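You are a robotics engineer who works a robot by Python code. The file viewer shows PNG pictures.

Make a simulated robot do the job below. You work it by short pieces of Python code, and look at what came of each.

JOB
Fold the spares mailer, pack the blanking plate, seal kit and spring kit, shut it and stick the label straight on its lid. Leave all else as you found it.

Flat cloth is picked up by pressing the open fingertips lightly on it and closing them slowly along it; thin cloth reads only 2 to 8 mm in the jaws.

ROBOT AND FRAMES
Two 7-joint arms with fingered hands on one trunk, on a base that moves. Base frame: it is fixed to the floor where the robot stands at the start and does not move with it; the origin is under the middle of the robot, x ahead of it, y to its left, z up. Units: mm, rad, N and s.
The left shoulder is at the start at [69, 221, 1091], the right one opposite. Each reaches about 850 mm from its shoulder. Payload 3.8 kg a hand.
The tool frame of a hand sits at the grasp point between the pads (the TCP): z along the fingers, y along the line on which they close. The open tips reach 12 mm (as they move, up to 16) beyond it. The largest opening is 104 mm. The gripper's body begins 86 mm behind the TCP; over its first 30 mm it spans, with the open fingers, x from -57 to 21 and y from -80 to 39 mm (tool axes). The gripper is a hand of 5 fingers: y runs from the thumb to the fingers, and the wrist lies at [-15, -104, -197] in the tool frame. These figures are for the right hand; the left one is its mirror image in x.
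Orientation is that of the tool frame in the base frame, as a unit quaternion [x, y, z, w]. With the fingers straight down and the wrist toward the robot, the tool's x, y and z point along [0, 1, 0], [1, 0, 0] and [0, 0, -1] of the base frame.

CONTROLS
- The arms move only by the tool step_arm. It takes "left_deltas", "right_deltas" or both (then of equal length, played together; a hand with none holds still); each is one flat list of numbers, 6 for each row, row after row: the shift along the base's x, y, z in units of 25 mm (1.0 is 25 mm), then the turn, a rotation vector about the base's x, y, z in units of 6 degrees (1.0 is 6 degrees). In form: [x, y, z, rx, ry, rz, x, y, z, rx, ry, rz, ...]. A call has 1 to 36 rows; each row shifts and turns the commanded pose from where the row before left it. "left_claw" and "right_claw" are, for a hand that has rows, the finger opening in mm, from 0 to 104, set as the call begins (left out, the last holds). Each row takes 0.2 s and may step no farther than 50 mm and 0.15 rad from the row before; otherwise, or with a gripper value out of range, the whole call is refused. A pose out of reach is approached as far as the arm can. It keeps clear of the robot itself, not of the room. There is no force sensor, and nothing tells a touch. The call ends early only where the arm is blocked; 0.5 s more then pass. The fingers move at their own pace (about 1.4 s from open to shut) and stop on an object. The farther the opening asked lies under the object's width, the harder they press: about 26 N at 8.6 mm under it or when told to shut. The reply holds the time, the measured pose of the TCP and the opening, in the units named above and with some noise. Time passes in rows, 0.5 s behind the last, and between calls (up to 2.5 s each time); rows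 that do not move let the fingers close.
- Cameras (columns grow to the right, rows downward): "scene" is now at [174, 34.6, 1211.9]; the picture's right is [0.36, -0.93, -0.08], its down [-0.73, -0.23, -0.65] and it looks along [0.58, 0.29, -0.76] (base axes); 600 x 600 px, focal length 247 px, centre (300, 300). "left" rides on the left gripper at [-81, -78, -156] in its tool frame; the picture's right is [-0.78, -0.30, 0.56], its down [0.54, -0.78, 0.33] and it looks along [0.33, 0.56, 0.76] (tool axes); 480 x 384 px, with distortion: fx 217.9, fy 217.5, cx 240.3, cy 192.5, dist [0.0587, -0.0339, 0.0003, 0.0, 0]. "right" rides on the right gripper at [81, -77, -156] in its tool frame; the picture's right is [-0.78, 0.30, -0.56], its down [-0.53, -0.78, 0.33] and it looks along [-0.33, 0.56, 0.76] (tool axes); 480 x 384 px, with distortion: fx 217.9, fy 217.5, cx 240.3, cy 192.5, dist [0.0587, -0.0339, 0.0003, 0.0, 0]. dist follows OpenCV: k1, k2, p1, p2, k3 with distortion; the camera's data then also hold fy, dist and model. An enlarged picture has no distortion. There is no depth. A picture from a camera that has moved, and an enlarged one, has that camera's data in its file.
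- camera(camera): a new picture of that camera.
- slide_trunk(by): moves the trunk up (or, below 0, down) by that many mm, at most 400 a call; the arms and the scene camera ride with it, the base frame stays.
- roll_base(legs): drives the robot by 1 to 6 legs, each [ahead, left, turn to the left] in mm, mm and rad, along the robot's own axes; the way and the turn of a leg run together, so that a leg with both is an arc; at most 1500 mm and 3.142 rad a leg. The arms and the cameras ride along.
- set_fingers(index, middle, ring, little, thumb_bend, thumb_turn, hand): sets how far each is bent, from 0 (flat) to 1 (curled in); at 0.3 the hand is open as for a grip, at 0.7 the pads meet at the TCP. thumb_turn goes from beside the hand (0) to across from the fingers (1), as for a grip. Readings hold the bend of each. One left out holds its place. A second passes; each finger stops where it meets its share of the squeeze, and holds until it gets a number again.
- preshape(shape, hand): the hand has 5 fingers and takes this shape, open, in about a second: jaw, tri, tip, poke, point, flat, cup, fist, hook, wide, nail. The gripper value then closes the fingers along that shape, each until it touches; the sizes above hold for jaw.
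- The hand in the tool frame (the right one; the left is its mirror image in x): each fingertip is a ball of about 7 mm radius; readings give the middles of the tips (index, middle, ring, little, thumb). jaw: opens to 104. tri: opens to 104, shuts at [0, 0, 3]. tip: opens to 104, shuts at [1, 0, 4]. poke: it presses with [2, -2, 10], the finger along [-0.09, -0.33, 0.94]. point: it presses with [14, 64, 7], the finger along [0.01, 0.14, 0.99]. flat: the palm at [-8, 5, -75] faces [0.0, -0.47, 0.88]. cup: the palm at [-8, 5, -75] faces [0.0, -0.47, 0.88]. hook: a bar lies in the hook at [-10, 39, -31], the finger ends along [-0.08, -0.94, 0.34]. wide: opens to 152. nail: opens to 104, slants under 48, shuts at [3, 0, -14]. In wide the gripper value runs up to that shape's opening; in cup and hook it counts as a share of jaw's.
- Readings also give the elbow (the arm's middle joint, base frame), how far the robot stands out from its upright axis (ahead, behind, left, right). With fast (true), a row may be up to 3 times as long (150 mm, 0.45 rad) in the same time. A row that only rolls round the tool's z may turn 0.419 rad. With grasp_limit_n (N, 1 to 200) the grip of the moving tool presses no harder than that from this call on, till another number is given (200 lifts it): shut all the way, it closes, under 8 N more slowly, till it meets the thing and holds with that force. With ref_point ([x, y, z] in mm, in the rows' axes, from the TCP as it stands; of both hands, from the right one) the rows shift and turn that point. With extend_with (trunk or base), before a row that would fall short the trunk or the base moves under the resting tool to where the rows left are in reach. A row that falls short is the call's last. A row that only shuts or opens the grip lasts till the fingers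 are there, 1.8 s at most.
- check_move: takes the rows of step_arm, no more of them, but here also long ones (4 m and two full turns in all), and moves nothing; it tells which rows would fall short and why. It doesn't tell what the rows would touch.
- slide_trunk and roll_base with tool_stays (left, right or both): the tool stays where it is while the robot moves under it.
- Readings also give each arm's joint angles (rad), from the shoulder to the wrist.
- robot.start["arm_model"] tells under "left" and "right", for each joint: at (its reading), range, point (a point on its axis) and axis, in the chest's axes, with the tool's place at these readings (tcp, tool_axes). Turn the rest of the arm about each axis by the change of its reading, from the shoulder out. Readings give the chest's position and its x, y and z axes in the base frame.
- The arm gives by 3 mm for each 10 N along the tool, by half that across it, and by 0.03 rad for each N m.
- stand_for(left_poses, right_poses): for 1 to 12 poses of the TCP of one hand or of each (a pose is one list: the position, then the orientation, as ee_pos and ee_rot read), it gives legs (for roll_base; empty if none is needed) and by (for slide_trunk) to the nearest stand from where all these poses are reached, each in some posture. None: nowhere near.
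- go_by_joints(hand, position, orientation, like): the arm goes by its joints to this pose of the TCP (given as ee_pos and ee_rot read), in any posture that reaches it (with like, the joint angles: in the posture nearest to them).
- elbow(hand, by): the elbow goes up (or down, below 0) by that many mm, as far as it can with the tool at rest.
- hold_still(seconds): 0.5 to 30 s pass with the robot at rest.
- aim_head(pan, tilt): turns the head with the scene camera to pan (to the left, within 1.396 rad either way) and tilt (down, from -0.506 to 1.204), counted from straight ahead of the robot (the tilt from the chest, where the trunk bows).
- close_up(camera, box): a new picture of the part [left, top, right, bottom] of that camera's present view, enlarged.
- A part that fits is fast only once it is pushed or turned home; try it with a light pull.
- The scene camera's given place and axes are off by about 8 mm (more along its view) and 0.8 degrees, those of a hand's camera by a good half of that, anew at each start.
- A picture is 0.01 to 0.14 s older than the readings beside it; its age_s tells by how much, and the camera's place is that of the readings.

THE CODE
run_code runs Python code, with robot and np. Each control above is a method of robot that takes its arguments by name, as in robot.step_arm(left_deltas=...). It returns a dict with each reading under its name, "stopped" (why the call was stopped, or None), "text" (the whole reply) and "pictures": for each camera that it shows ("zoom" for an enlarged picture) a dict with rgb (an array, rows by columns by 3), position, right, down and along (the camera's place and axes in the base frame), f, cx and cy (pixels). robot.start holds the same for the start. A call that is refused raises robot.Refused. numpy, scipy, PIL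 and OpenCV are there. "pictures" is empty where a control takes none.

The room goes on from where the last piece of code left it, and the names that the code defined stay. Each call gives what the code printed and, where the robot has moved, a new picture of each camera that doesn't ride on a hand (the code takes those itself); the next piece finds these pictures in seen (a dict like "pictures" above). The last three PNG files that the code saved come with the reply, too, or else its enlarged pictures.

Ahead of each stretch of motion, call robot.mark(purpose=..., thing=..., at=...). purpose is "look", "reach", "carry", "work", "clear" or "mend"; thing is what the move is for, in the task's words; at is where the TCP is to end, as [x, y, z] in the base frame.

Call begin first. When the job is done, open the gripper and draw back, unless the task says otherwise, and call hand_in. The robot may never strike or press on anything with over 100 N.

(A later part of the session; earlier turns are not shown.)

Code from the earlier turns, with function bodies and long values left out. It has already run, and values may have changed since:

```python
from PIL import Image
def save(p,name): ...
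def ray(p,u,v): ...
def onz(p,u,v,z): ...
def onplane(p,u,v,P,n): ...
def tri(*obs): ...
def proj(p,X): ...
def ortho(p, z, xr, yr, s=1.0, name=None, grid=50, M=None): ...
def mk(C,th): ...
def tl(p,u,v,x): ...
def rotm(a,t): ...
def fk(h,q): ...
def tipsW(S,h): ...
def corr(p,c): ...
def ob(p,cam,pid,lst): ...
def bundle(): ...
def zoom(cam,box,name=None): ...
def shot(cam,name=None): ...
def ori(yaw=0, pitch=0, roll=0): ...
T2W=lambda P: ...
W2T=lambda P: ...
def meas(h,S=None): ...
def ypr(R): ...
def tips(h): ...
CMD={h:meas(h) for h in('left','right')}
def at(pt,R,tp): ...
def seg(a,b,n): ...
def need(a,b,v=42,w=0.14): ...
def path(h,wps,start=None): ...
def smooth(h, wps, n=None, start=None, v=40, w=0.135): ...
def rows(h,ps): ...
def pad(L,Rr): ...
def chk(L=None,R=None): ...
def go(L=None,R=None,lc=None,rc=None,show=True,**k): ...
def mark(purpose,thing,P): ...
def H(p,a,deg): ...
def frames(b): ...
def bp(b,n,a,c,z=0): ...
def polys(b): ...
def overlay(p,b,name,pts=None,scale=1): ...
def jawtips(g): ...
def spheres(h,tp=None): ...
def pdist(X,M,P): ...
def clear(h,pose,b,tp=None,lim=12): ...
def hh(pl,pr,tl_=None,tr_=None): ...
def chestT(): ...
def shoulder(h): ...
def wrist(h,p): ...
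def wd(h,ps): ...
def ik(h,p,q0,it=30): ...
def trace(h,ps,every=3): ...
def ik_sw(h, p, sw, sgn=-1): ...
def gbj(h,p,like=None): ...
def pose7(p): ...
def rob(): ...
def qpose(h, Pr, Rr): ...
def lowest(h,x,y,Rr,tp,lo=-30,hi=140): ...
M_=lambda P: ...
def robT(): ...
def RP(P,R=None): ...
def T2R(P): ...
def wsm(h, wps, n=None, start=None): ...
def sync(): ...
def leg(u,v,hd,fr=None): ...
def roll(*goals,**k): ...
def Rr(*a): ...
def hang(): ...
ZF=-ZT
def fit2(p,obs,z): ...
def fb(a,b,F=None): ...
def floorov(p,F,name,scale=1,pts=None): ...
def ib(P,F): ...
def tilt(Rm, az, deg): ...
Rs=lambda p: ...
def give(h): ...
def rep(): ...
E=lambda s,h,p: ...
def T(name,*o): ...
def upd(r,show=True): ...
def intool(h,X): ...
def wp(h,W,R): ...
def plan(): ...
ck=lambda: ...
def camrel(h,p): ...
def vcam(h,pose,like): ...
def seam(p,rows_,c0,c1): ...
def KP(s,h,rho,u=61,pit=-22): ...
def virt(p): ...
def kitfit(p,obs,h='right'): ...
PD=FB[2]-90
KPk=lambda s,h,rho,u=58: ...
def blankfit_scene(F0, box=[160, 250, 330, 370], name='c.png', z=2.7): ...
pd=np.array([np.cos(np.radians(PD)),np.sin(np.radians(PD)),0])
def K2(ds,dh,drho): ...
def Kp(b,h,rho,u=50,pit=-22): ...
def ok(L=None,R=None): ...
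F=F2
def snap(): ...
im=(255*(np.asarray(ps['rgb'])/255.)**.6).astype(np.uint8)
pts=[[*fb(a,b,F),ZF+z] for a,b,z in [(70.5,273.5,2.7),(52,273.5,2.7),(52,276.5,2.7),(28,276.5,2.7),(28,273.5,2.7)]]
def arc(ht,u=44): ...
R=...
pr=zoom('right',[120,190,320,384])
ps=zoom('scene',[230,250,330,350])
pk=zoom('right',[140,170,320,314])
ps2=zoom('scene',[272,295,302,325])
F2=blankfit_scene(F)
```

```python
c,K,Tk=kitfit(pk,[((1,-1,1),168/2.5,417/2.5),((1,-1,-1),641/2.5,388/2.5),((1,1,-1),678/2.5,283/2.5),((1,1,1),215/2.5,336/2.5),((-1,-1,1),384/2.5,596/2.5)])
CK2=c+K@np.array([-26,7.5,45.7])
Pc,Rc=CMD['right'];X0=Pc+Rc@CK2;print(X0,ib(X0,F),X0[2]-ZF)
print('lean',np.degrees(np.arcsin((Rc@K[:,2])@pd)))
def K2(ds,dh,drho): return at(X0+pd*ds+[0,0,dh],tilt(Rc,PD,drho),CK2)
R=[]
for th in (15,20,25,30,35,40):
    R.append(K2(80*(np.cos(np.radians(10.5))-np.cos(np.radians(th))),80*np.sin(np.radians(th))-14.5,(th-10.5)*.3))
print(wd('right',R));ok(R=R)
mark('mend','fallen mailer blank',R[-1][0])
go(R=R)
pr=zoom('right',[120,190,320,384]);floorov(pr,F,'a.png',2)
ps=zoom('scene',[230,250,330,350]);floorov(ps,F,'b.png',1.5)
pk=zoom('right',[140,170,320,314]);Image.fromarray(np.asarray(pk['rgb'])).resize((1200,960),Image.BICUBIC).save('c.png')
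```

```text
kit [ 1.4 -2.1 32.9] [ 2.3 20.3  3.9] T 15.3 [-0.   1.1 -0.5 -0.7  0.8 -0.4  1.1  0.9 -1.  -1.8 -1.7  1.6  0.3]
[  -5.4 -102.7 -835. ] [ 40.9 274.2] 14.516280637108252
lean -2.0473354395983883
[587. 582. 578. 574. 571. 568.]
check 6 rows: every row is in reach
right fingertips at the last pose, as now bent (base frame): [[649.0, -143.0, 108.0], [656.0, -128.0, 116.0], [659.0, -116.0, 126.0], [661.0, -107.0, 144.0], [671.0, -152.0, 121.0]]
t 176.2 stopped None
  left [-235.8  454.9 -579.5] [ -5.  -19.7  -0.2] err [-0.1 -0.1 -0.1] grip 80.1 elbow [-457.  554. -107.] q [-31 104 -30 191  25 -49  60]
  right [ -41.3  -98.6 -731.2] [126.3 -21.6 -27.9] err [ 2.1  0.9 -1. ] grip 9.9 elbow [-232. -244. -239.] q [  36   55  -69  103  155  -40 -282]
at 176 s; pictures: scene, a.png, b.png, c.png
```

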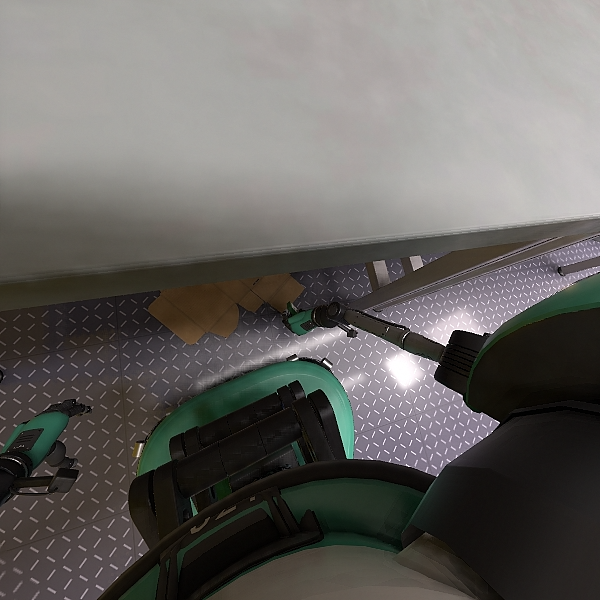

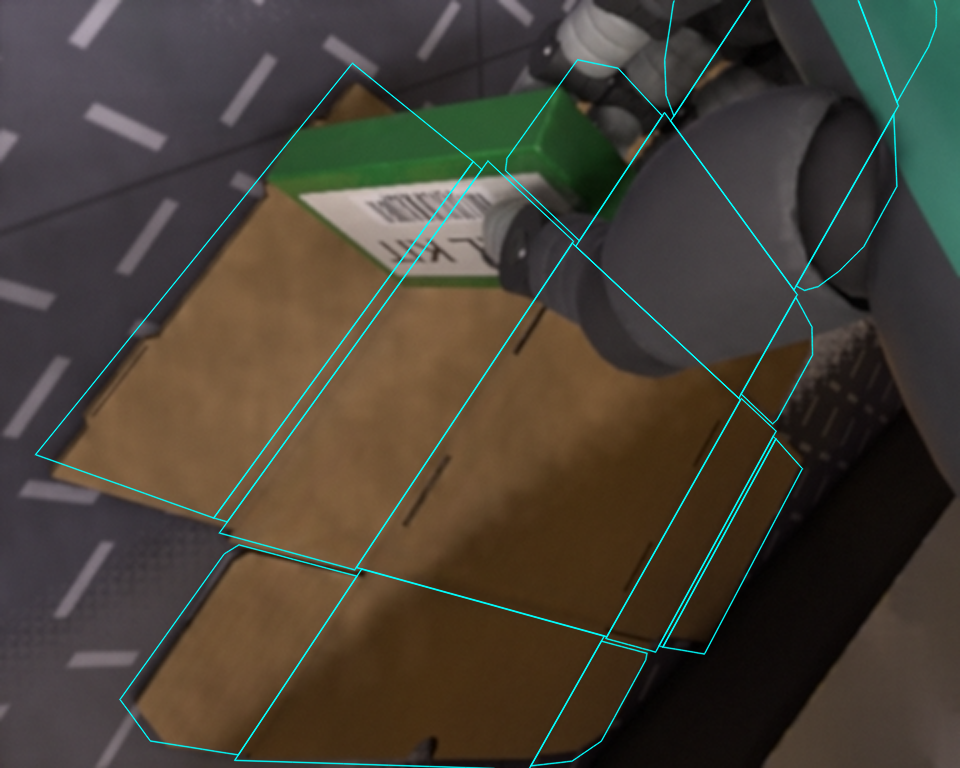

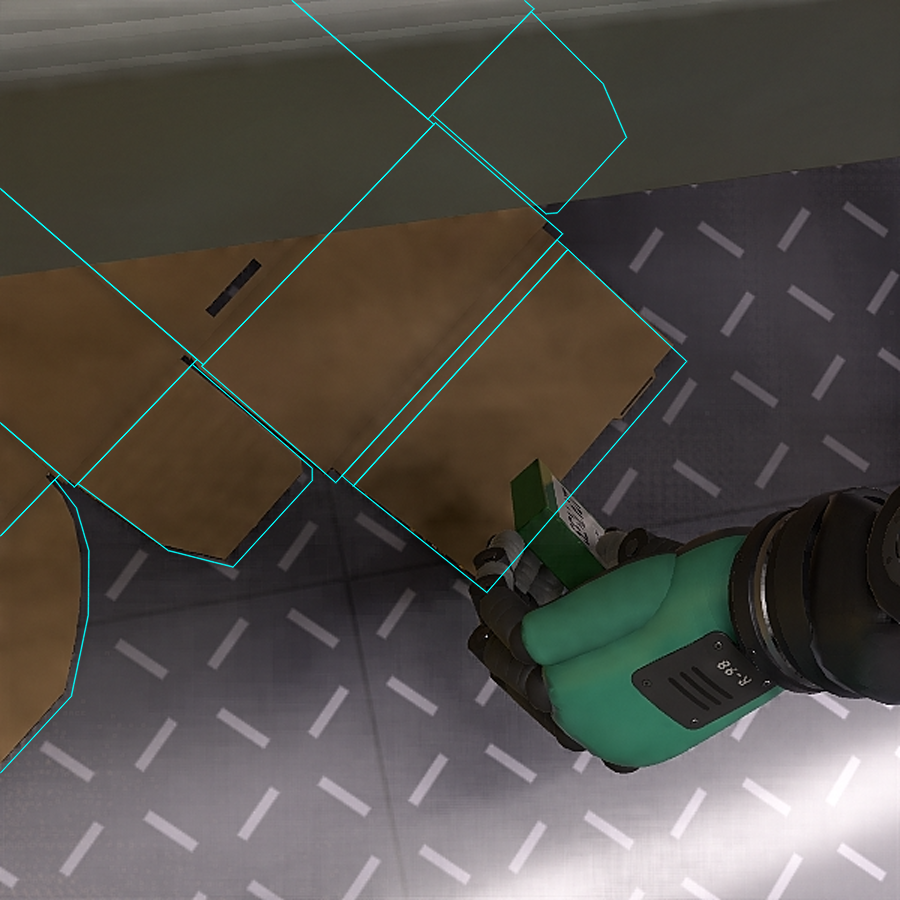

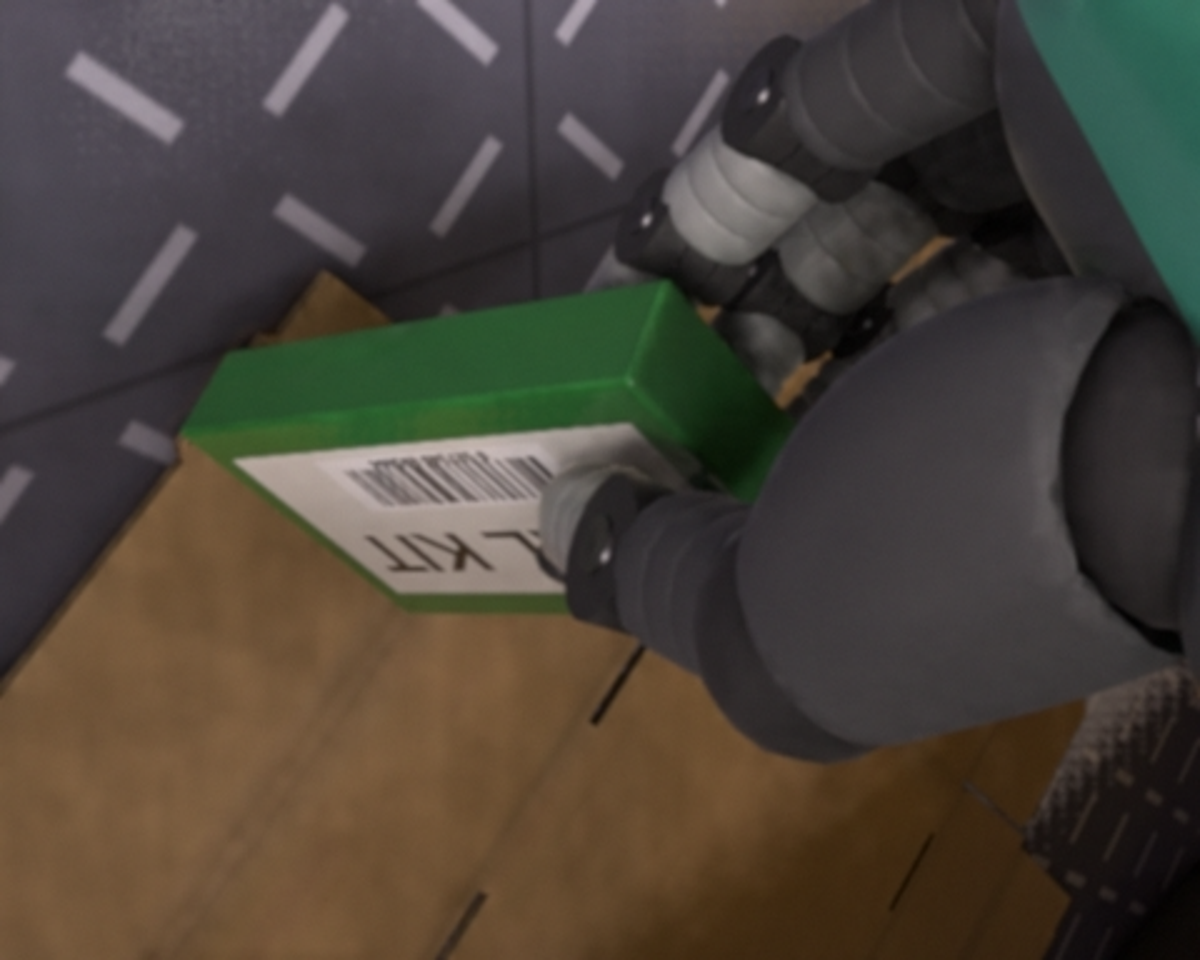

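```python
F=blankfit_scene(F2)
c,K,Tk=kitfit(pk,[((1,-1,1),181/2.5,436/2.5),((1,-1,-1),630/2.5,380/2.5),((1,1,-1),668/2.5,279/2.5),((1,1,1),226/2.5,353/2.5),((-1,-1,1),403/2.5,612/2.5)])
CK3=c+K@np.array([-26,7.5,45.7]);K3=K.copy();print(CK3)
def Kq(xy,yaw,h,rho=0,pit=-22,pt=None):
    Rk_=tilt(ori(yaw,pit),yaw-90,rho);return at([*xy,ZF+h],Rk_@K3.T,CK3 if pt is None else pt)
# path of the notch beside the tab
x=fb(26,270.5,F);yw=F[2];PTH=[]
for i in range(13):
    d=np.radians(yw-4-1);x=x+12*np.array([np.cos(d),np.sin(d)]);yw-=np.degrees(12/470);PTH.append((x.copy(),yw))
R=smooth('right',[Kq(fb(22,268,F),F[2],25,4),Kq(fb(16,277,F),F[2],5,1)],5)
R+=path('right',[(*Kq(fb(17,276,F),F[2],-1.5),2),(*Kq(fb(20,271,F),F[2],-2),2),(*Kq(fb(26,270.5,F),F[2],-2),1)],R[-1])
R+=[Kq(x,y,-2) for x,y in PTH]
print(len(R),wd('right',R));print(PTH[-1]);chk(R=R)
print(np.array([T2R(wrist('right',p)) for p in R[::3]]).round() if True else '')
```

```text
blank [236.8  42.3 129.4] 42 0.4 far corner [492.9 162.3]
kit [ 1.1 -2.9 34.8] [ 3.2 17.3  4. ] T 15.4 [-0.   0.7 -0.1 -0.3  0.5 -1.   1.3  1.5 -1.2 -2.1 -2.2  2.3  0.4]
[-10.4   0.5  86.5]
23 [574. 581. 590. 600. 612. 615. 617. 618. 618. 616. 613. 609. 607. 604. 602. 600. 599. 598. 597. 597. 597. 598. 599.]
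(array([-55.8,  30.5]), np.float64(110.42679420427788))
check 23 rows: right hand would fall short: row 19, 20, 21, 22, 23 (row 19: the arm would meet the robot's body; short by 8.0 mm and 0.017 rad; no clear posture reaches the last pose from here; with extend_with the robot looks for a place from which the rows are in reach)
right fingertips at the last pose, as now bent (base frame): [[552.0, -27.0, 64.0], [564.0, -14.0, 69.0], [571.0, -2.0, 76.0], [578.0, 8.0, 93.0], [572.0, -40.0, 75.0]]
[[ 299. -317.  325.]
 [ 328. -328.  308.]
 [ 338. -326.  292.]
 [ 338. -315.  292.]
 [ 321. -278.  292.]
 [ 307. -239.  292.]
 [ 296. -199.  292.]
 [ 287. -159.  292.]]
at 176 s; pictures: scene, c.png
```

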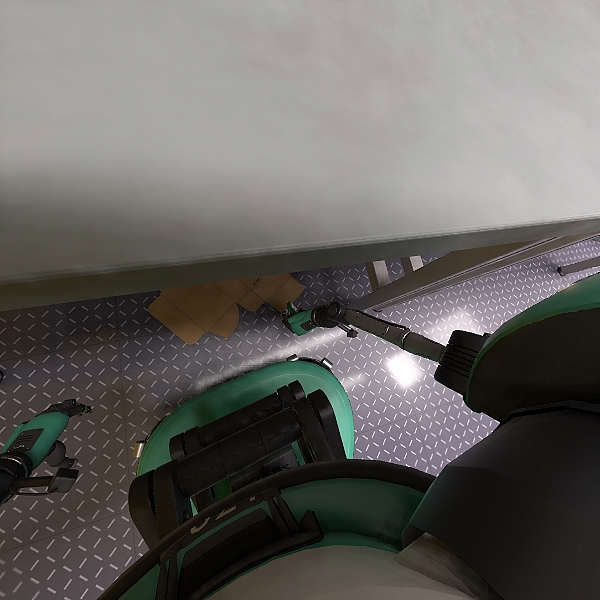

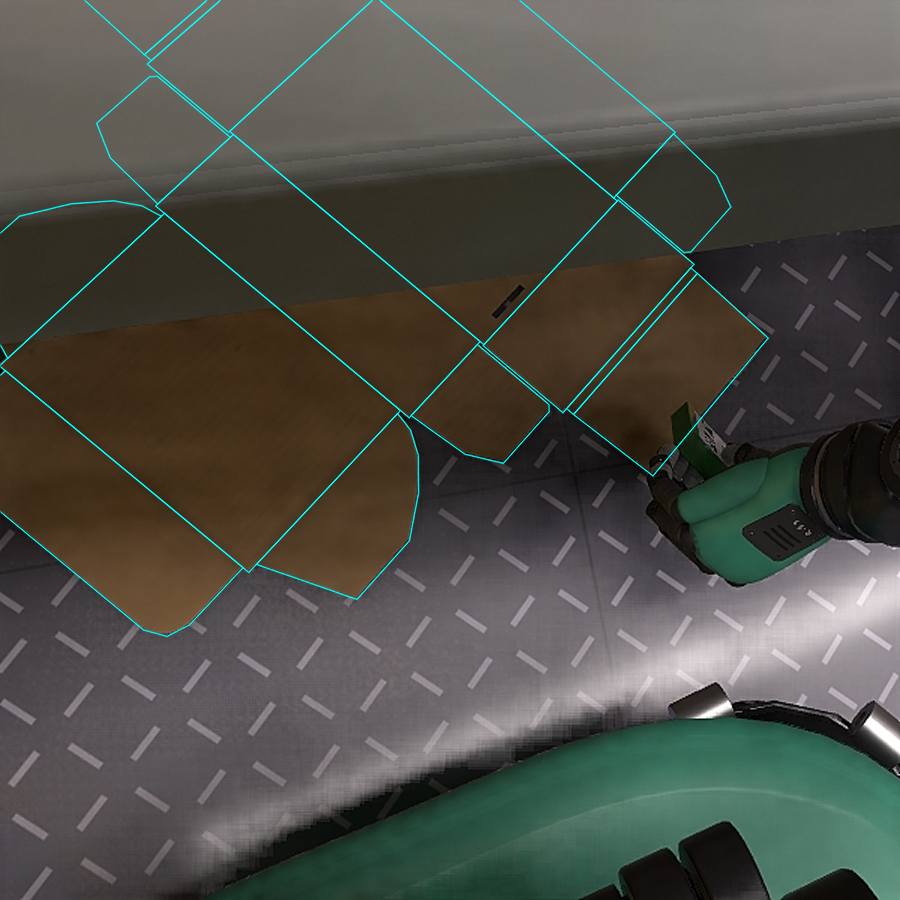

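```python
x=fb(26,270.5,F);yw=F[2];PTH=[]
for i in range(14):
    d=np.radians(yw-4-1);x=x+12*np.array([np.cos(d),np.sin(d)]);yw-=np.degrees(12/470);PTH.append((x.copy(),yw))
R=smooth('right',[Kq(fb(24,268,F),F[2],25,4),Kq(fb(19,277,F),F[2],5,1)],5)
R+=path('right',[(*Kq(fb(19,276,F),F[2],-1.5),2),(*Kq(fb(21,271,F),F[2],-2),2),(*Kq(fb(26,270.5,F),F[2],-2),1)],R[-1])
R+=[Kq(x,y,-2,-min(7,max(0,i-2)*.8),-22-max(0,i-8)*.8) for i,(x,y) in enumerate(PTH)]
print(len(R),wd('right',R));print(PTH[-1]);chk(R=R)
print(np.array([T2R(wrist('right',p)) for p in R[::3]]).round())
```

```text
24 [573. 581. 590. 599. 611. 614. 617. 617. 618. 616. 613. 609. 607. 604. 602. 600. 599. 599. 599. 599. 600. 602. 604. 607.]
(array([-59. ,  42.1]), np.float64(108.96392323798642))
check 24 rows: right hand would fall short: row 21, 22, 23, 24 (row 21: the arm would meet the robot's body; short by 13.0 mm and 0.035 rad; no clear posture reaches the last pose from here; with extend_with the robot looks for a place from which the rows are in reach)
right fingertips at the last pose, as now bent (base frame): [[549.0, -7.0, 66.0], [562.0, 6.0, 69.0], [569.0, 18.0, 74.0], [577.0, 30.0, 88.0], [570.0, -19.0, 78.0]]
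[[ 298. -316.  325.]
 [ 327. -326.  309.]
 [ 337. -324.  292.]
 [ 338. -315.  292.]
 [ 321. -278.  292.]
 [ 318. -235.  295.]
 [ 319. -192.  297.]
 [ 321. -139.  299.]]
at 176 s; pictures: scene
```

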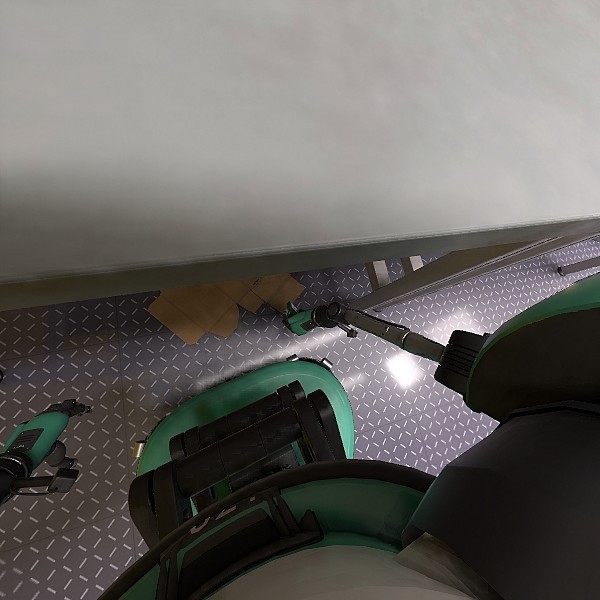

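```python
R=R[:20];ok(R=R)
mark('mend','fallen mailer blank',R[-1][0])
go(R=R)
x,yw=PTH[9];t=np.radians(yw);F0=(*(x-np.array([[np.cos(t),-np.sin(t)],[np.sin(t),np.cos(t)]])@[26,270.5]),yw);print(F0)
ps=zoom('scene',[100,230,340,380]);floorov(ps,F0,'b.png',1.5)
pr=shot('right');floorov(pr,F0,'a.png',2)
```

```text
check 20 rows: every row is in reach
right fingertips at the last pose, as now bent (base frame): [[578.0, -54.0, 68.0], [590.0, -40.0, 71.0], [596.0, -28.0, 77.0], [603.0, -16.0, 91.0], [600.0, -65.0, 78.0]]
t 181.3 stopped None
  left [-235.8  454.9 -579.5] [ -5.  -19.7  -0.2] err [-0.1 -0.1 -0.1] grip 80.1 elbow [-457.  554. -107.] q [-31 104 -30 191  25 -49  60]
  right [ -78.3    5.1 -773.3] [121.5 -19.4 -10.1] err [ 1.7 -1.8 -0.7] grip 9.8 elbow [-194. -147. -266.] q [  58   24  -91   74   96  -46 -193]
(np.float64(211.9309755882019), np.float64(86.28103546520113), np.float64(114.81540710315227))
at 181 s; pictures: scene, b.png, a.png
```

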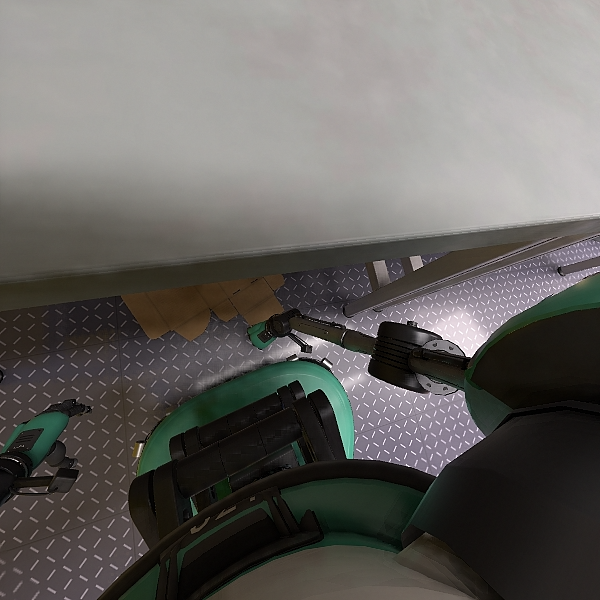

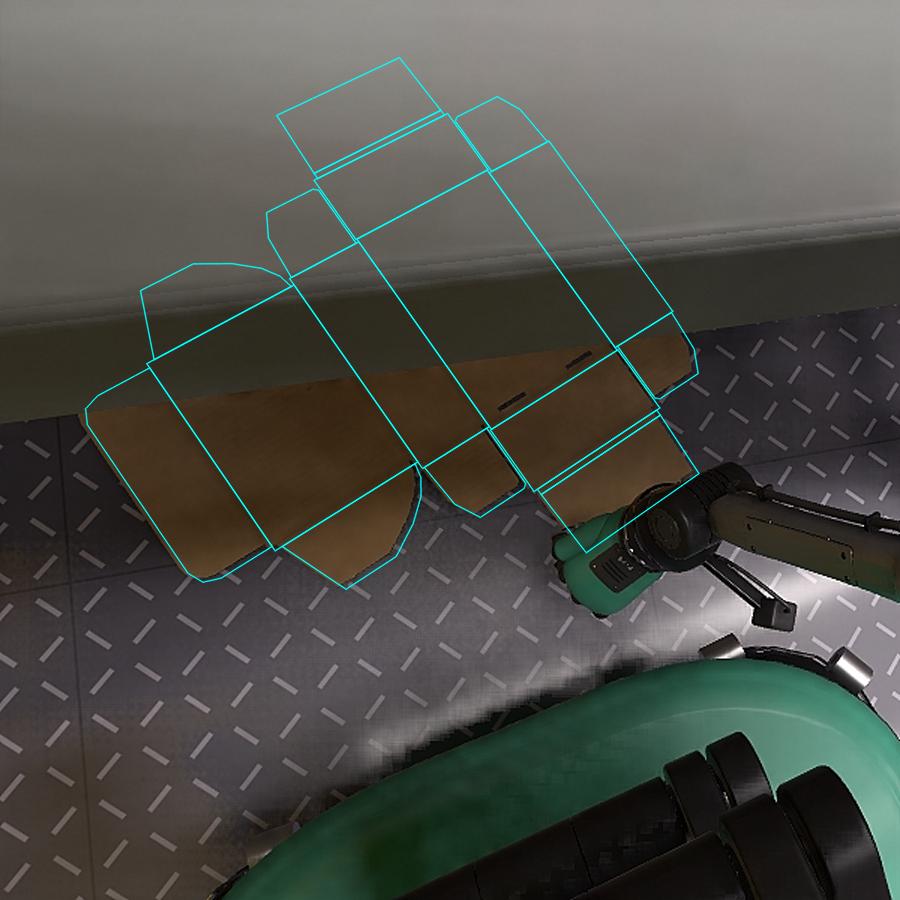

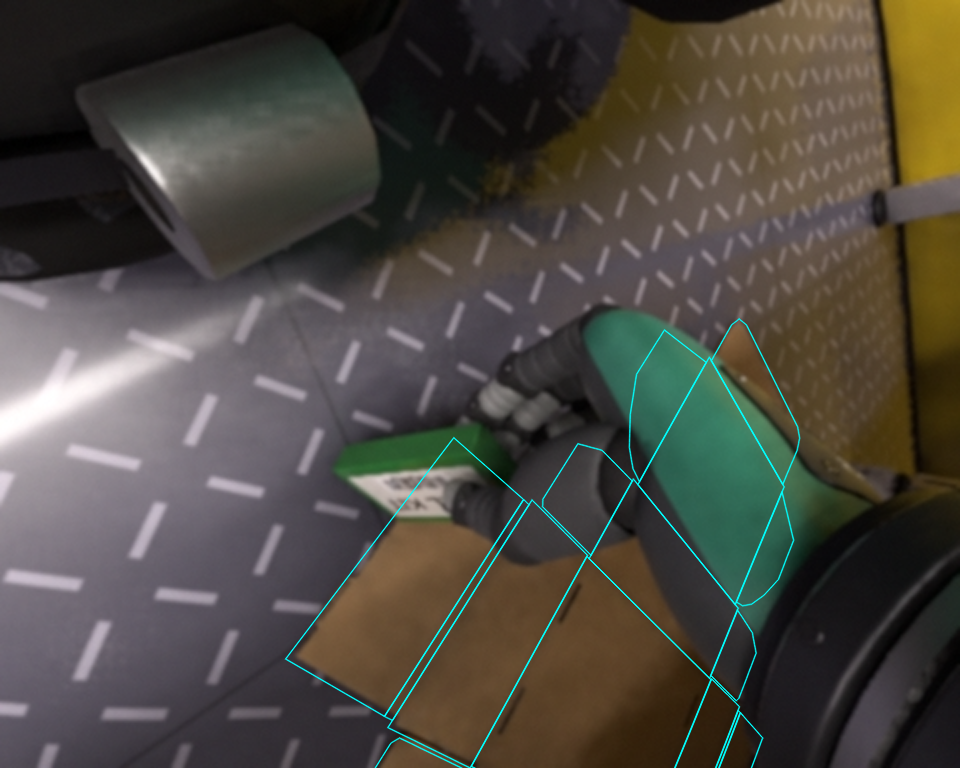

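```python
F=blankfit_scene((F0[0],F0[1]+5,F0[2]),box=[110,250,300,360])
F=blankfit_scene(F,box=[110,250,300,360])
pk=zoom('right',[140,170,320,314]);Image.fromarray(np.asarray(pk['rgb'])).resize((1200,960),Image.BICUBIC).save('a.png')
P,Rm=meas('right');X=P+Rm@CK3;print(ib(X,F),X[2]-ZF)
cam=lambda p:T2R(p[0]+p[1]@np.array([81,-77,-156.]))
print(cam(meas('right')),T2R(wrist('right',meas('right'))))
```

```text
blank [215.   92.4 114.9] 42 0.29 far corner [492.9 144.5]
blank [215.   92.6 115. ] 42 0.3 far corner [492.9 144.8]
[ 20.4 274.4] -2.5828527975908173
[ 236.  -202.9  233.3] [ 319.8 -177.8  296.6]
at 181 s; pictures: c.png, a.png
```

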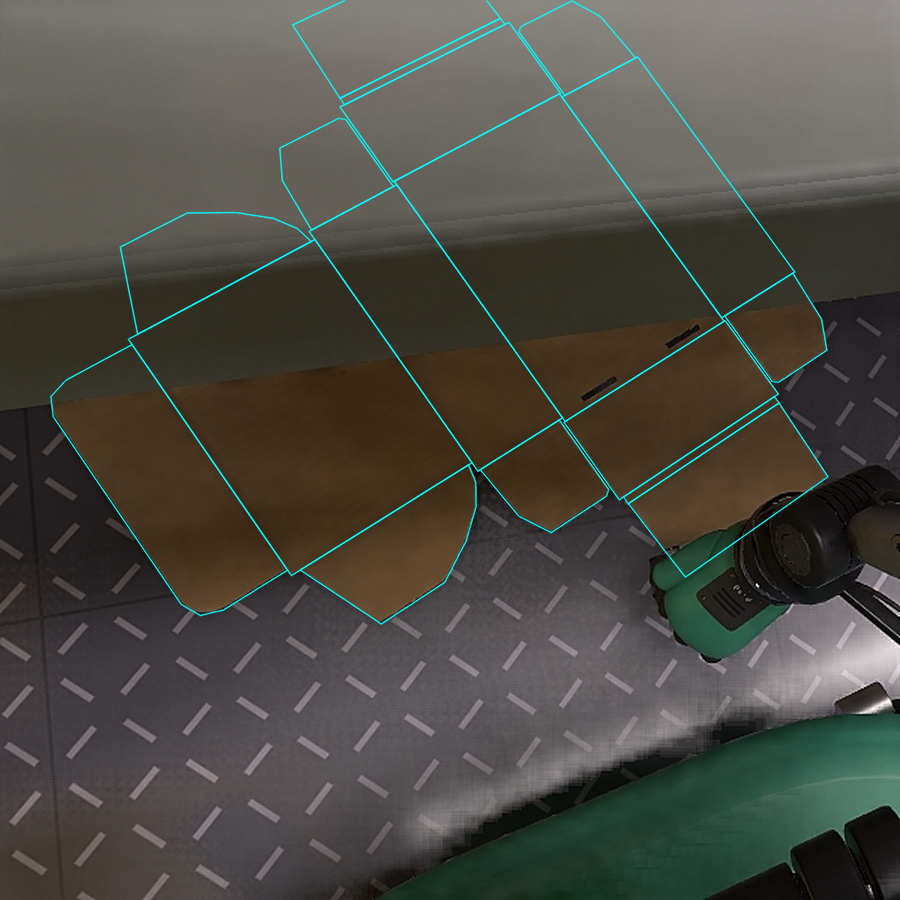

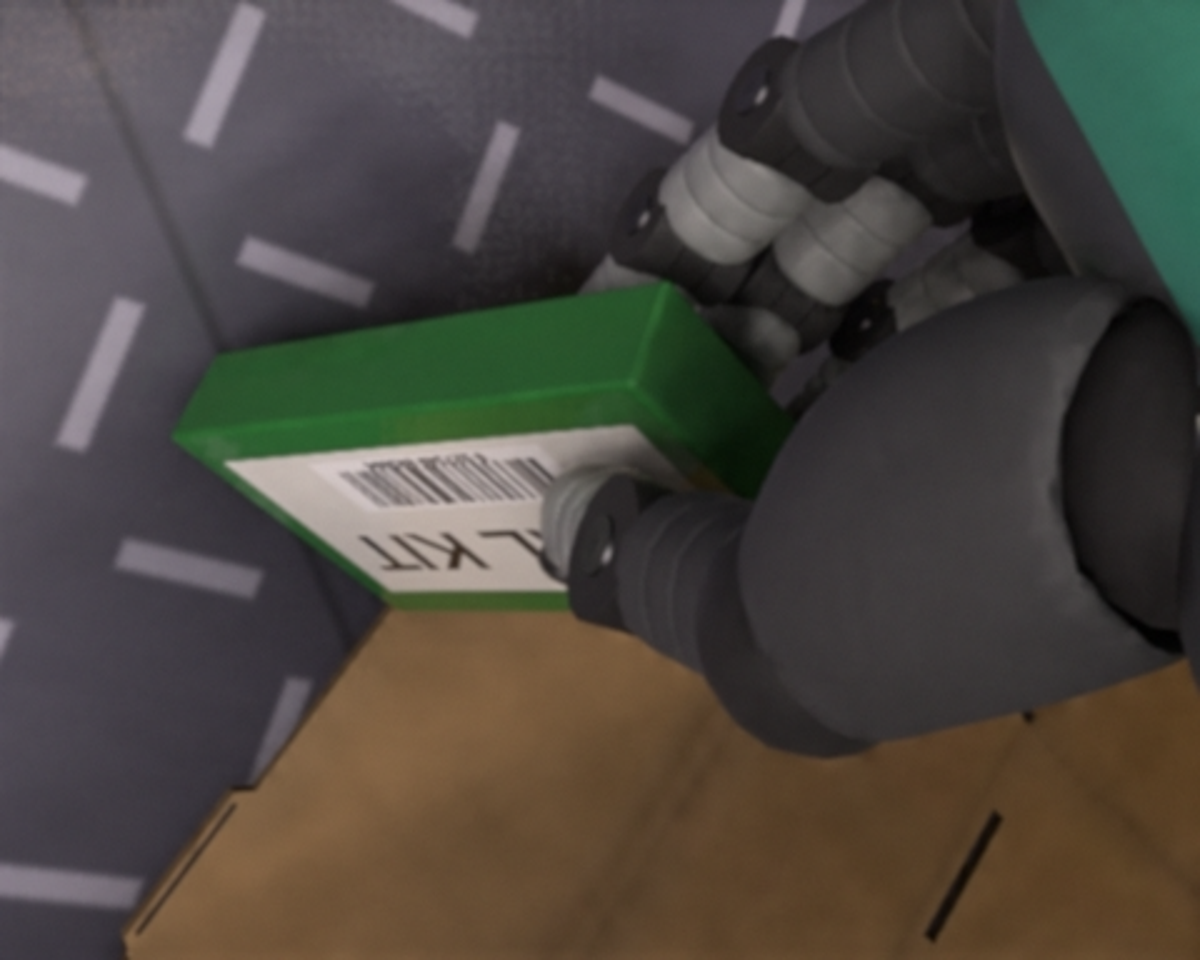

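```python
def Kphi(dphi):
    g=np.array([-9,0,2.]);Ry=rotm([0,1,0],np.radians(dphi));return Ry@K3,g+Ry@(CK3-g)
def Kr(u,b,h,rho,pit,dphi=0,dyaw=0):
    K_,C_=Kphi(dphi);Rk_=tilt(ori(F[2]+dyaw,pit),F[2]-90,rho);return at([*fb(u,b,F),ZF+h],Rk_@K_.T,C_)
R=path('right',[(*Kr(16,280,0,-6,-18),2),(*Kr(15,281,-4.5,-5,-15),2),(*Kr(15,281,-5,-2,-14,-6),2),(*Kr(15,281,-5,-1,-13,-20),4),(*Kr(15,281,2,0,-12,-18),2)])
print(len(R),wd('right',R));print(np.array([cam(p) for p in R[::2]]).round());ok(R=R)
mark('mend','seal kit, set straight in the grip',R[-1][0])
go(R=R)
pk=zoom('right',[140,170,320,314]);Image.fromarray(np.asarray(pk['rgb'])).resize((1200,960),Image.BICUBIC).save('a.png')
```

```text
12 [599. 599. 602. 605. 607. 608. 610. 614. 618. 623. 618. 613.]
[[ 237. -212.  235.]
 [ 238. -232.  232.]
 [ 238. -238.  229.]
 [ 247. -235.  236.]
 [ 262. -229.  246.]
 [ 266. -230.  252.]]
check 12 rows: every row is in reach
right fingertips at the last pose, as now bent (base frame): [[582.0, -79.0, 78.0], [594.0, -65.0, 77.0], [604.0, -53.0, 81.0], [616.0, -41.0, 93.0], [606.0, -90.0, 83.0]]
t 184.2 stopped None
  left [-235.8  454.9 -579.5] [ -5.  -19.7  -0.2] err [-0.1 -0.1 -0.1] grip 80.1 elbow [-457.  554. -107.] q [-31 104 -30 190  25 -49  60]
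  right [ -79.7  -19.9 -765.8] [119.5  -9.5   1.5] err [ 2.6 -1.9 -0.2] grip 11.1 elbow [-161. -138. -263.] q [  70   23  -88   55  134  -71 -216]
at 184 s; pictures: scene, a.png
```

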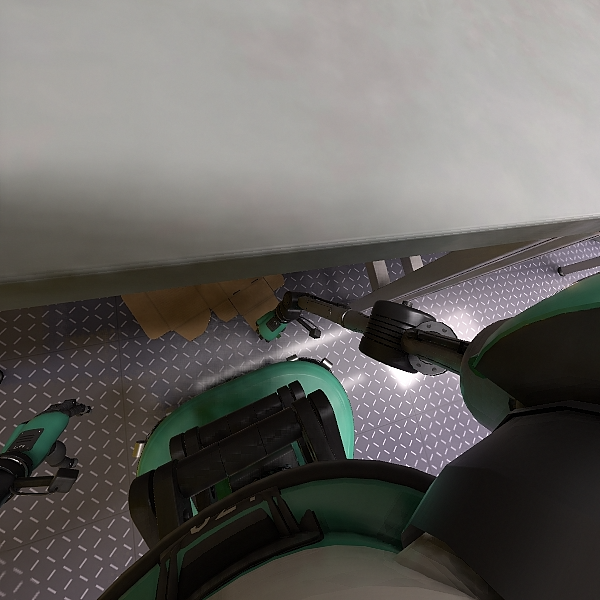

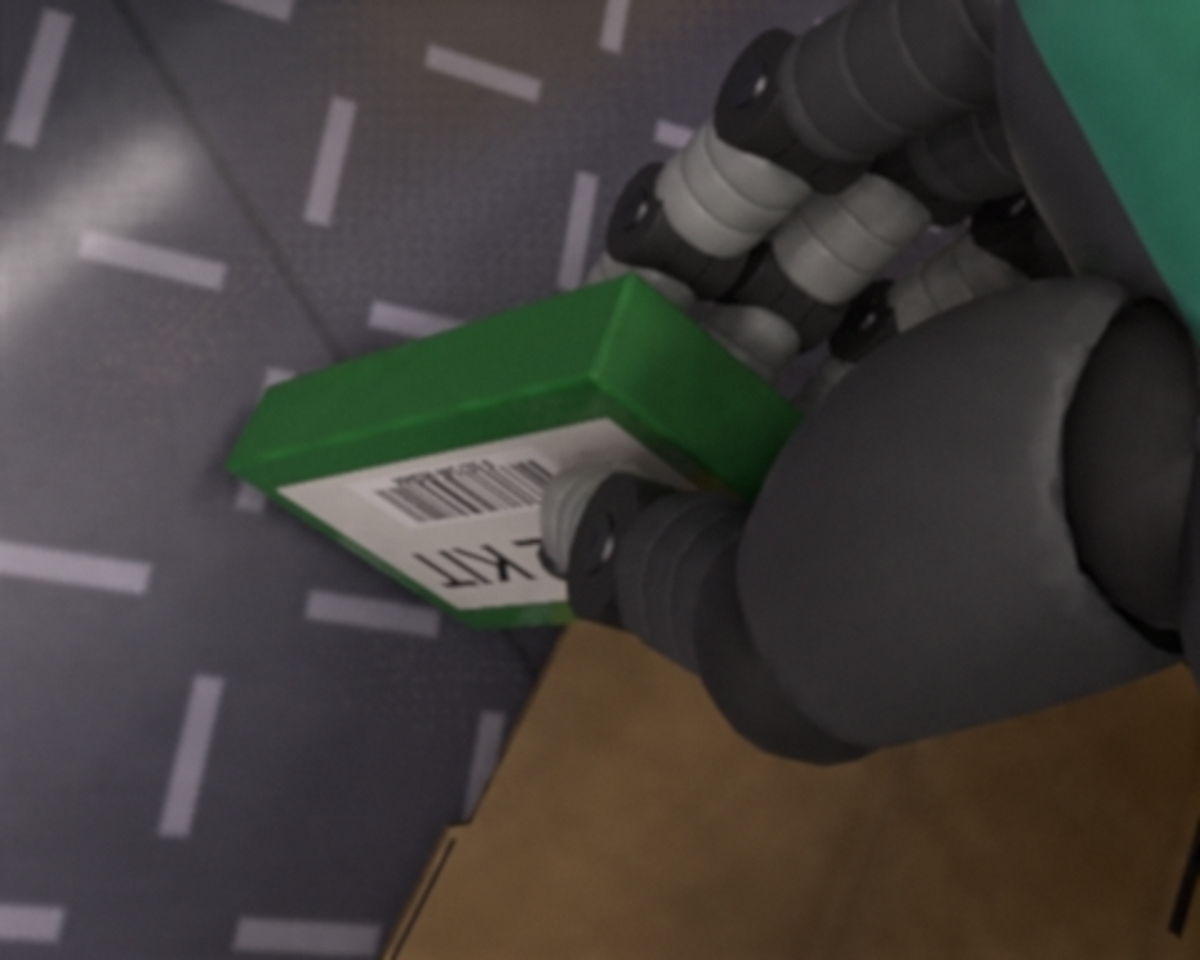

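```python
c,K,Tk=kitfit(pk,[((1,-1,1),226/2.5,468/2.5),((1,-1,-1),593/2.5,375/2.5),((1,1,-1),632/2.5,273/2.5),((1,1,1),270/2.5,387/2.5),((-1,-1,1),472/2.5,630/2.5)])
CK3=c+K@np.array([-26,7.5,45.7]);K3=K.copy();print(CK3)
P,Rm=meas('right');X=P+Rm@CK3;print(ib(X,F),X[2]-ZF)
def arc(ht,pit,rho,u=17,b0=268,ex=0):
    a=80-np.sqrt(80**2-ht**2)+ex;return Kr(u,b0-a,ht-3,rho,pit)
W=[(0,-9,2),(3,-9,4),(8,-7,7),(14,-2,10),(21,4,12),(29,9,13),(38,10,14)]
Rr_=[arc(*w) for w in W];print(wd('right',Rr_));print(np.array([cam(p) for p in Rr_]).round())
R0=path('right',[(*Kr(17,277,-1.5,1,-9),3),(*Kr(17,273,-2.5,1.5,-9),2),(*Kr(17,268,-3,2,-9),3)])
print(wd('right',R0));chk(R=R0+Rr_)
```

```text
kit [-2.3 -1.7 31.9] [1.6 8.2 3. ] T 15.0 [ 0.6  0.6 -0.6 -0.1  0.8 -0.7  0.8  1.2 -1.4 -1.6 -1.1  0.3 -0. ]
[-21.8   3.3  81. ]
[ 13.8 294.2] 2.7271243796893714
[618. 614. 613. 620. 633. 644. 640.]
[[ 247. -249.  222.]
 [ 239. -251.  220.]
 [ 231. -261.  215.]
 [ 227. -282.  206.]
 [ 230. -305.  197.]
 [ 236. -322.  192.]
 [ 239. -325.  196.]]
[613. 613. 615. 616. 617. 617. 618. 618.]
check 15 rows: right hand would fall short: row 13, 14 (row 13: joint 7 at its end (1 is at the shoulder); short by 8.0 mm and 0.105 rad; no clear posture reaches the last pose from here; it does with the tool turned by [-0.332, -0.349, -0.209] rad about the base axes; with extend_with the robot looks for a place from which the rows are in reach)
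right fingertips at the last pose, as now bent (base frame): [[607.0, -91.0, 95.0], [619.0, -79.0, 101.0], [629.0, -70.0, 111.0], [640.0, -67.0, 128.0], [630.0, -103.0, 93.0]]
at 184 s; pictures: scene
```

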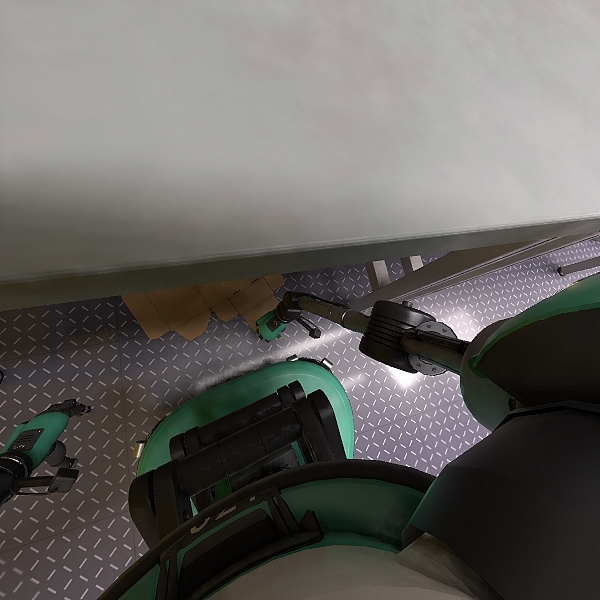

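```python
W=[(0,-12,2,0),(3,-12,4,.3),(8,-11,6,.8),(15,-9,8,1.5),(23,-6,9,2),(32,-2,9,2.5),(41,2,9,3)]
Rr_=[arc(w[0],w[1],w[2],ex=w[3]) for w in W];print(wd('right',Rr_));print(np.array([cam(p) for p in Rr_]).round())
R0=path('right',[(*Kr(17,279,-1,1,-12),3),(*Kr(17,275,-2.5,1.5,-12),2)])
R1=path('right',[(*Kr(17,268,-3,2,-12),3)],R0[-1])
print(wd('right',R0+R1));chk(R=R0+R1+Rr_)
trace('right',R0+R1+Rr_,2)
```

```text
[613. 610. 606. 603. 602. 604. 609.]
[[ 244. -237.  225.]
 [ 236. -239.  223.]
 [ 231. -244.  222.]
 [ 227. -254.  221.]
 [ 230. -265.  223.]
 [ 238. -279.  227.]
 [ 248. -293.  229.]]
[611. 610. 609. 610. 611. 612. 613. 613.]
check 15 rows: every row is in reach
right fingertips at the last pose, as now bent (base frame): [[608.0, -77.0, 104.0], [620.0, -64.0, 108.0], [629.0, -54.0, 117.0], [640.0, -48.0, 133.0], [631.0, -89.0, 105.0]]
0 [  67.   24.  -86.   58.  136.  -66. -221.] err0.000 elbow [-172. -142. -262.] wd [611.]
2 [  61.   25.  -81.   61.  142.  -56. -237.] err0.000 elbow [-187. -148. -264.] wd [609.]
4 [  62.   23.  -79.   58.  144.  -55. -241.] err0.000 elbow [-184. -142. -264.] wd [611.]
6 [  63.   22.  -79.   55.  145.  -55. -244.] err0.000 elbow [-182. -138. -264.] wd [613.]
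8 [  64.   21.  -78.   54.  145.  -55. -245.] err0.000 elbow [-180. -136. -264.] wd [613.]
10 [  56.   27.  -74.   65.  150.  -53. -253.] err0.000 elbow [-198. -156. -264.] wd [606.]
12 [  52.   31.  -66.   70.  163.  -62. -271.] err0.000 elbow [-206. -171. -262.] wd [602.]
14 [  57.   32.  -60.   62.  173.  -83. -283.] err0.000 elbow [-189. -173. -259.] wd [609.]
at 184 s; pictures: scene
```

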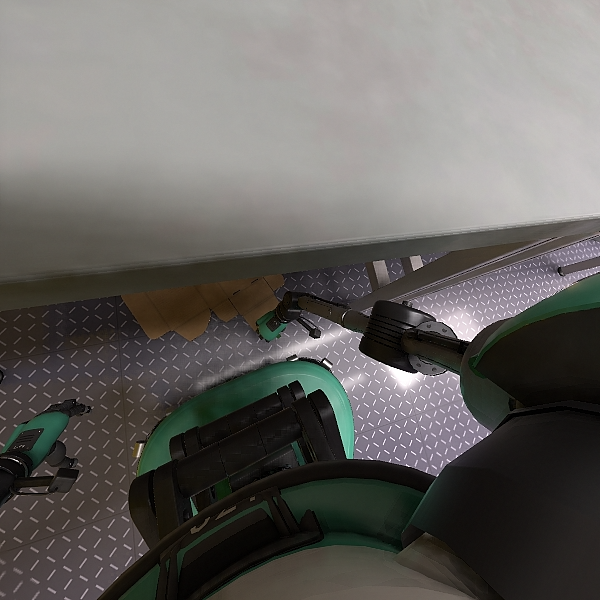

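```python
R0=path('right',[(*Kr(17,278,0,1,-12),3),(*Kr(17,274,-1.5,1,-12),2),(*Kr(17,272.5,-4.5,1,-12),2)]);ok(R=R0)
mark('mend','fallen mailer blank',R0[-1][0])
go(R=R0)
P,Rm=meas('right');X=P+Rm@CK3;print(ib(X,F),X[2]-ZF)
pk=zoom('right',[140,170,320,314]);Image.fromarray(np.asarray(pk['rgb'])).resize((1200,960),Image.BICUBIC).save('a.png')
pr=zoom('right',[180,235,220,267]);Image.fromarray((255*(np.asarray(pr['rgb'])/255.)**.6).astype(np.uint8)).resize((960,768),Image.BICUBIC).save('b.png')
ps=zoom('scene',[250,305,280,335]);ps['rgb']=(255*(np.asarray(ps['rgb'])/255.)**.6).astype(np.uint8);floorov(ps,F,'c.png',1.5,np.array([X]))
```

```text
check 7 rows: every row is in reach
right fingertips at the last pose, as now bent (base frame): [[589.0, -71.0, 65.0], [601.0, -57.0, 66.0], [610.0, -45.0, 73.0], [620.0, -35.0, 87.0], [611.0, -82.0, 70.0]]
t 185.8 stopped None
  left [-236.1  454.9 -579.6] [ -5.2 -19.7  -0.3] err [-0.4 -0.1 -0.2] grip 80.1 elbow [-454.  555. -102.] q [-31 104 -30 190  25 -49  60]
  right [ -75.8  -13.  -777.1] [118.2 -10.9  -8.6] err [-1.6  0.1  0.8] grip 11.2 elbow [-182. -144. -264.] q [  63   23  -80   57  142  -56 -239]
[ 17.6 273.9] -3.675990250465361
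at 186 s; pictures: scene, a.png, b.png, c.png
```

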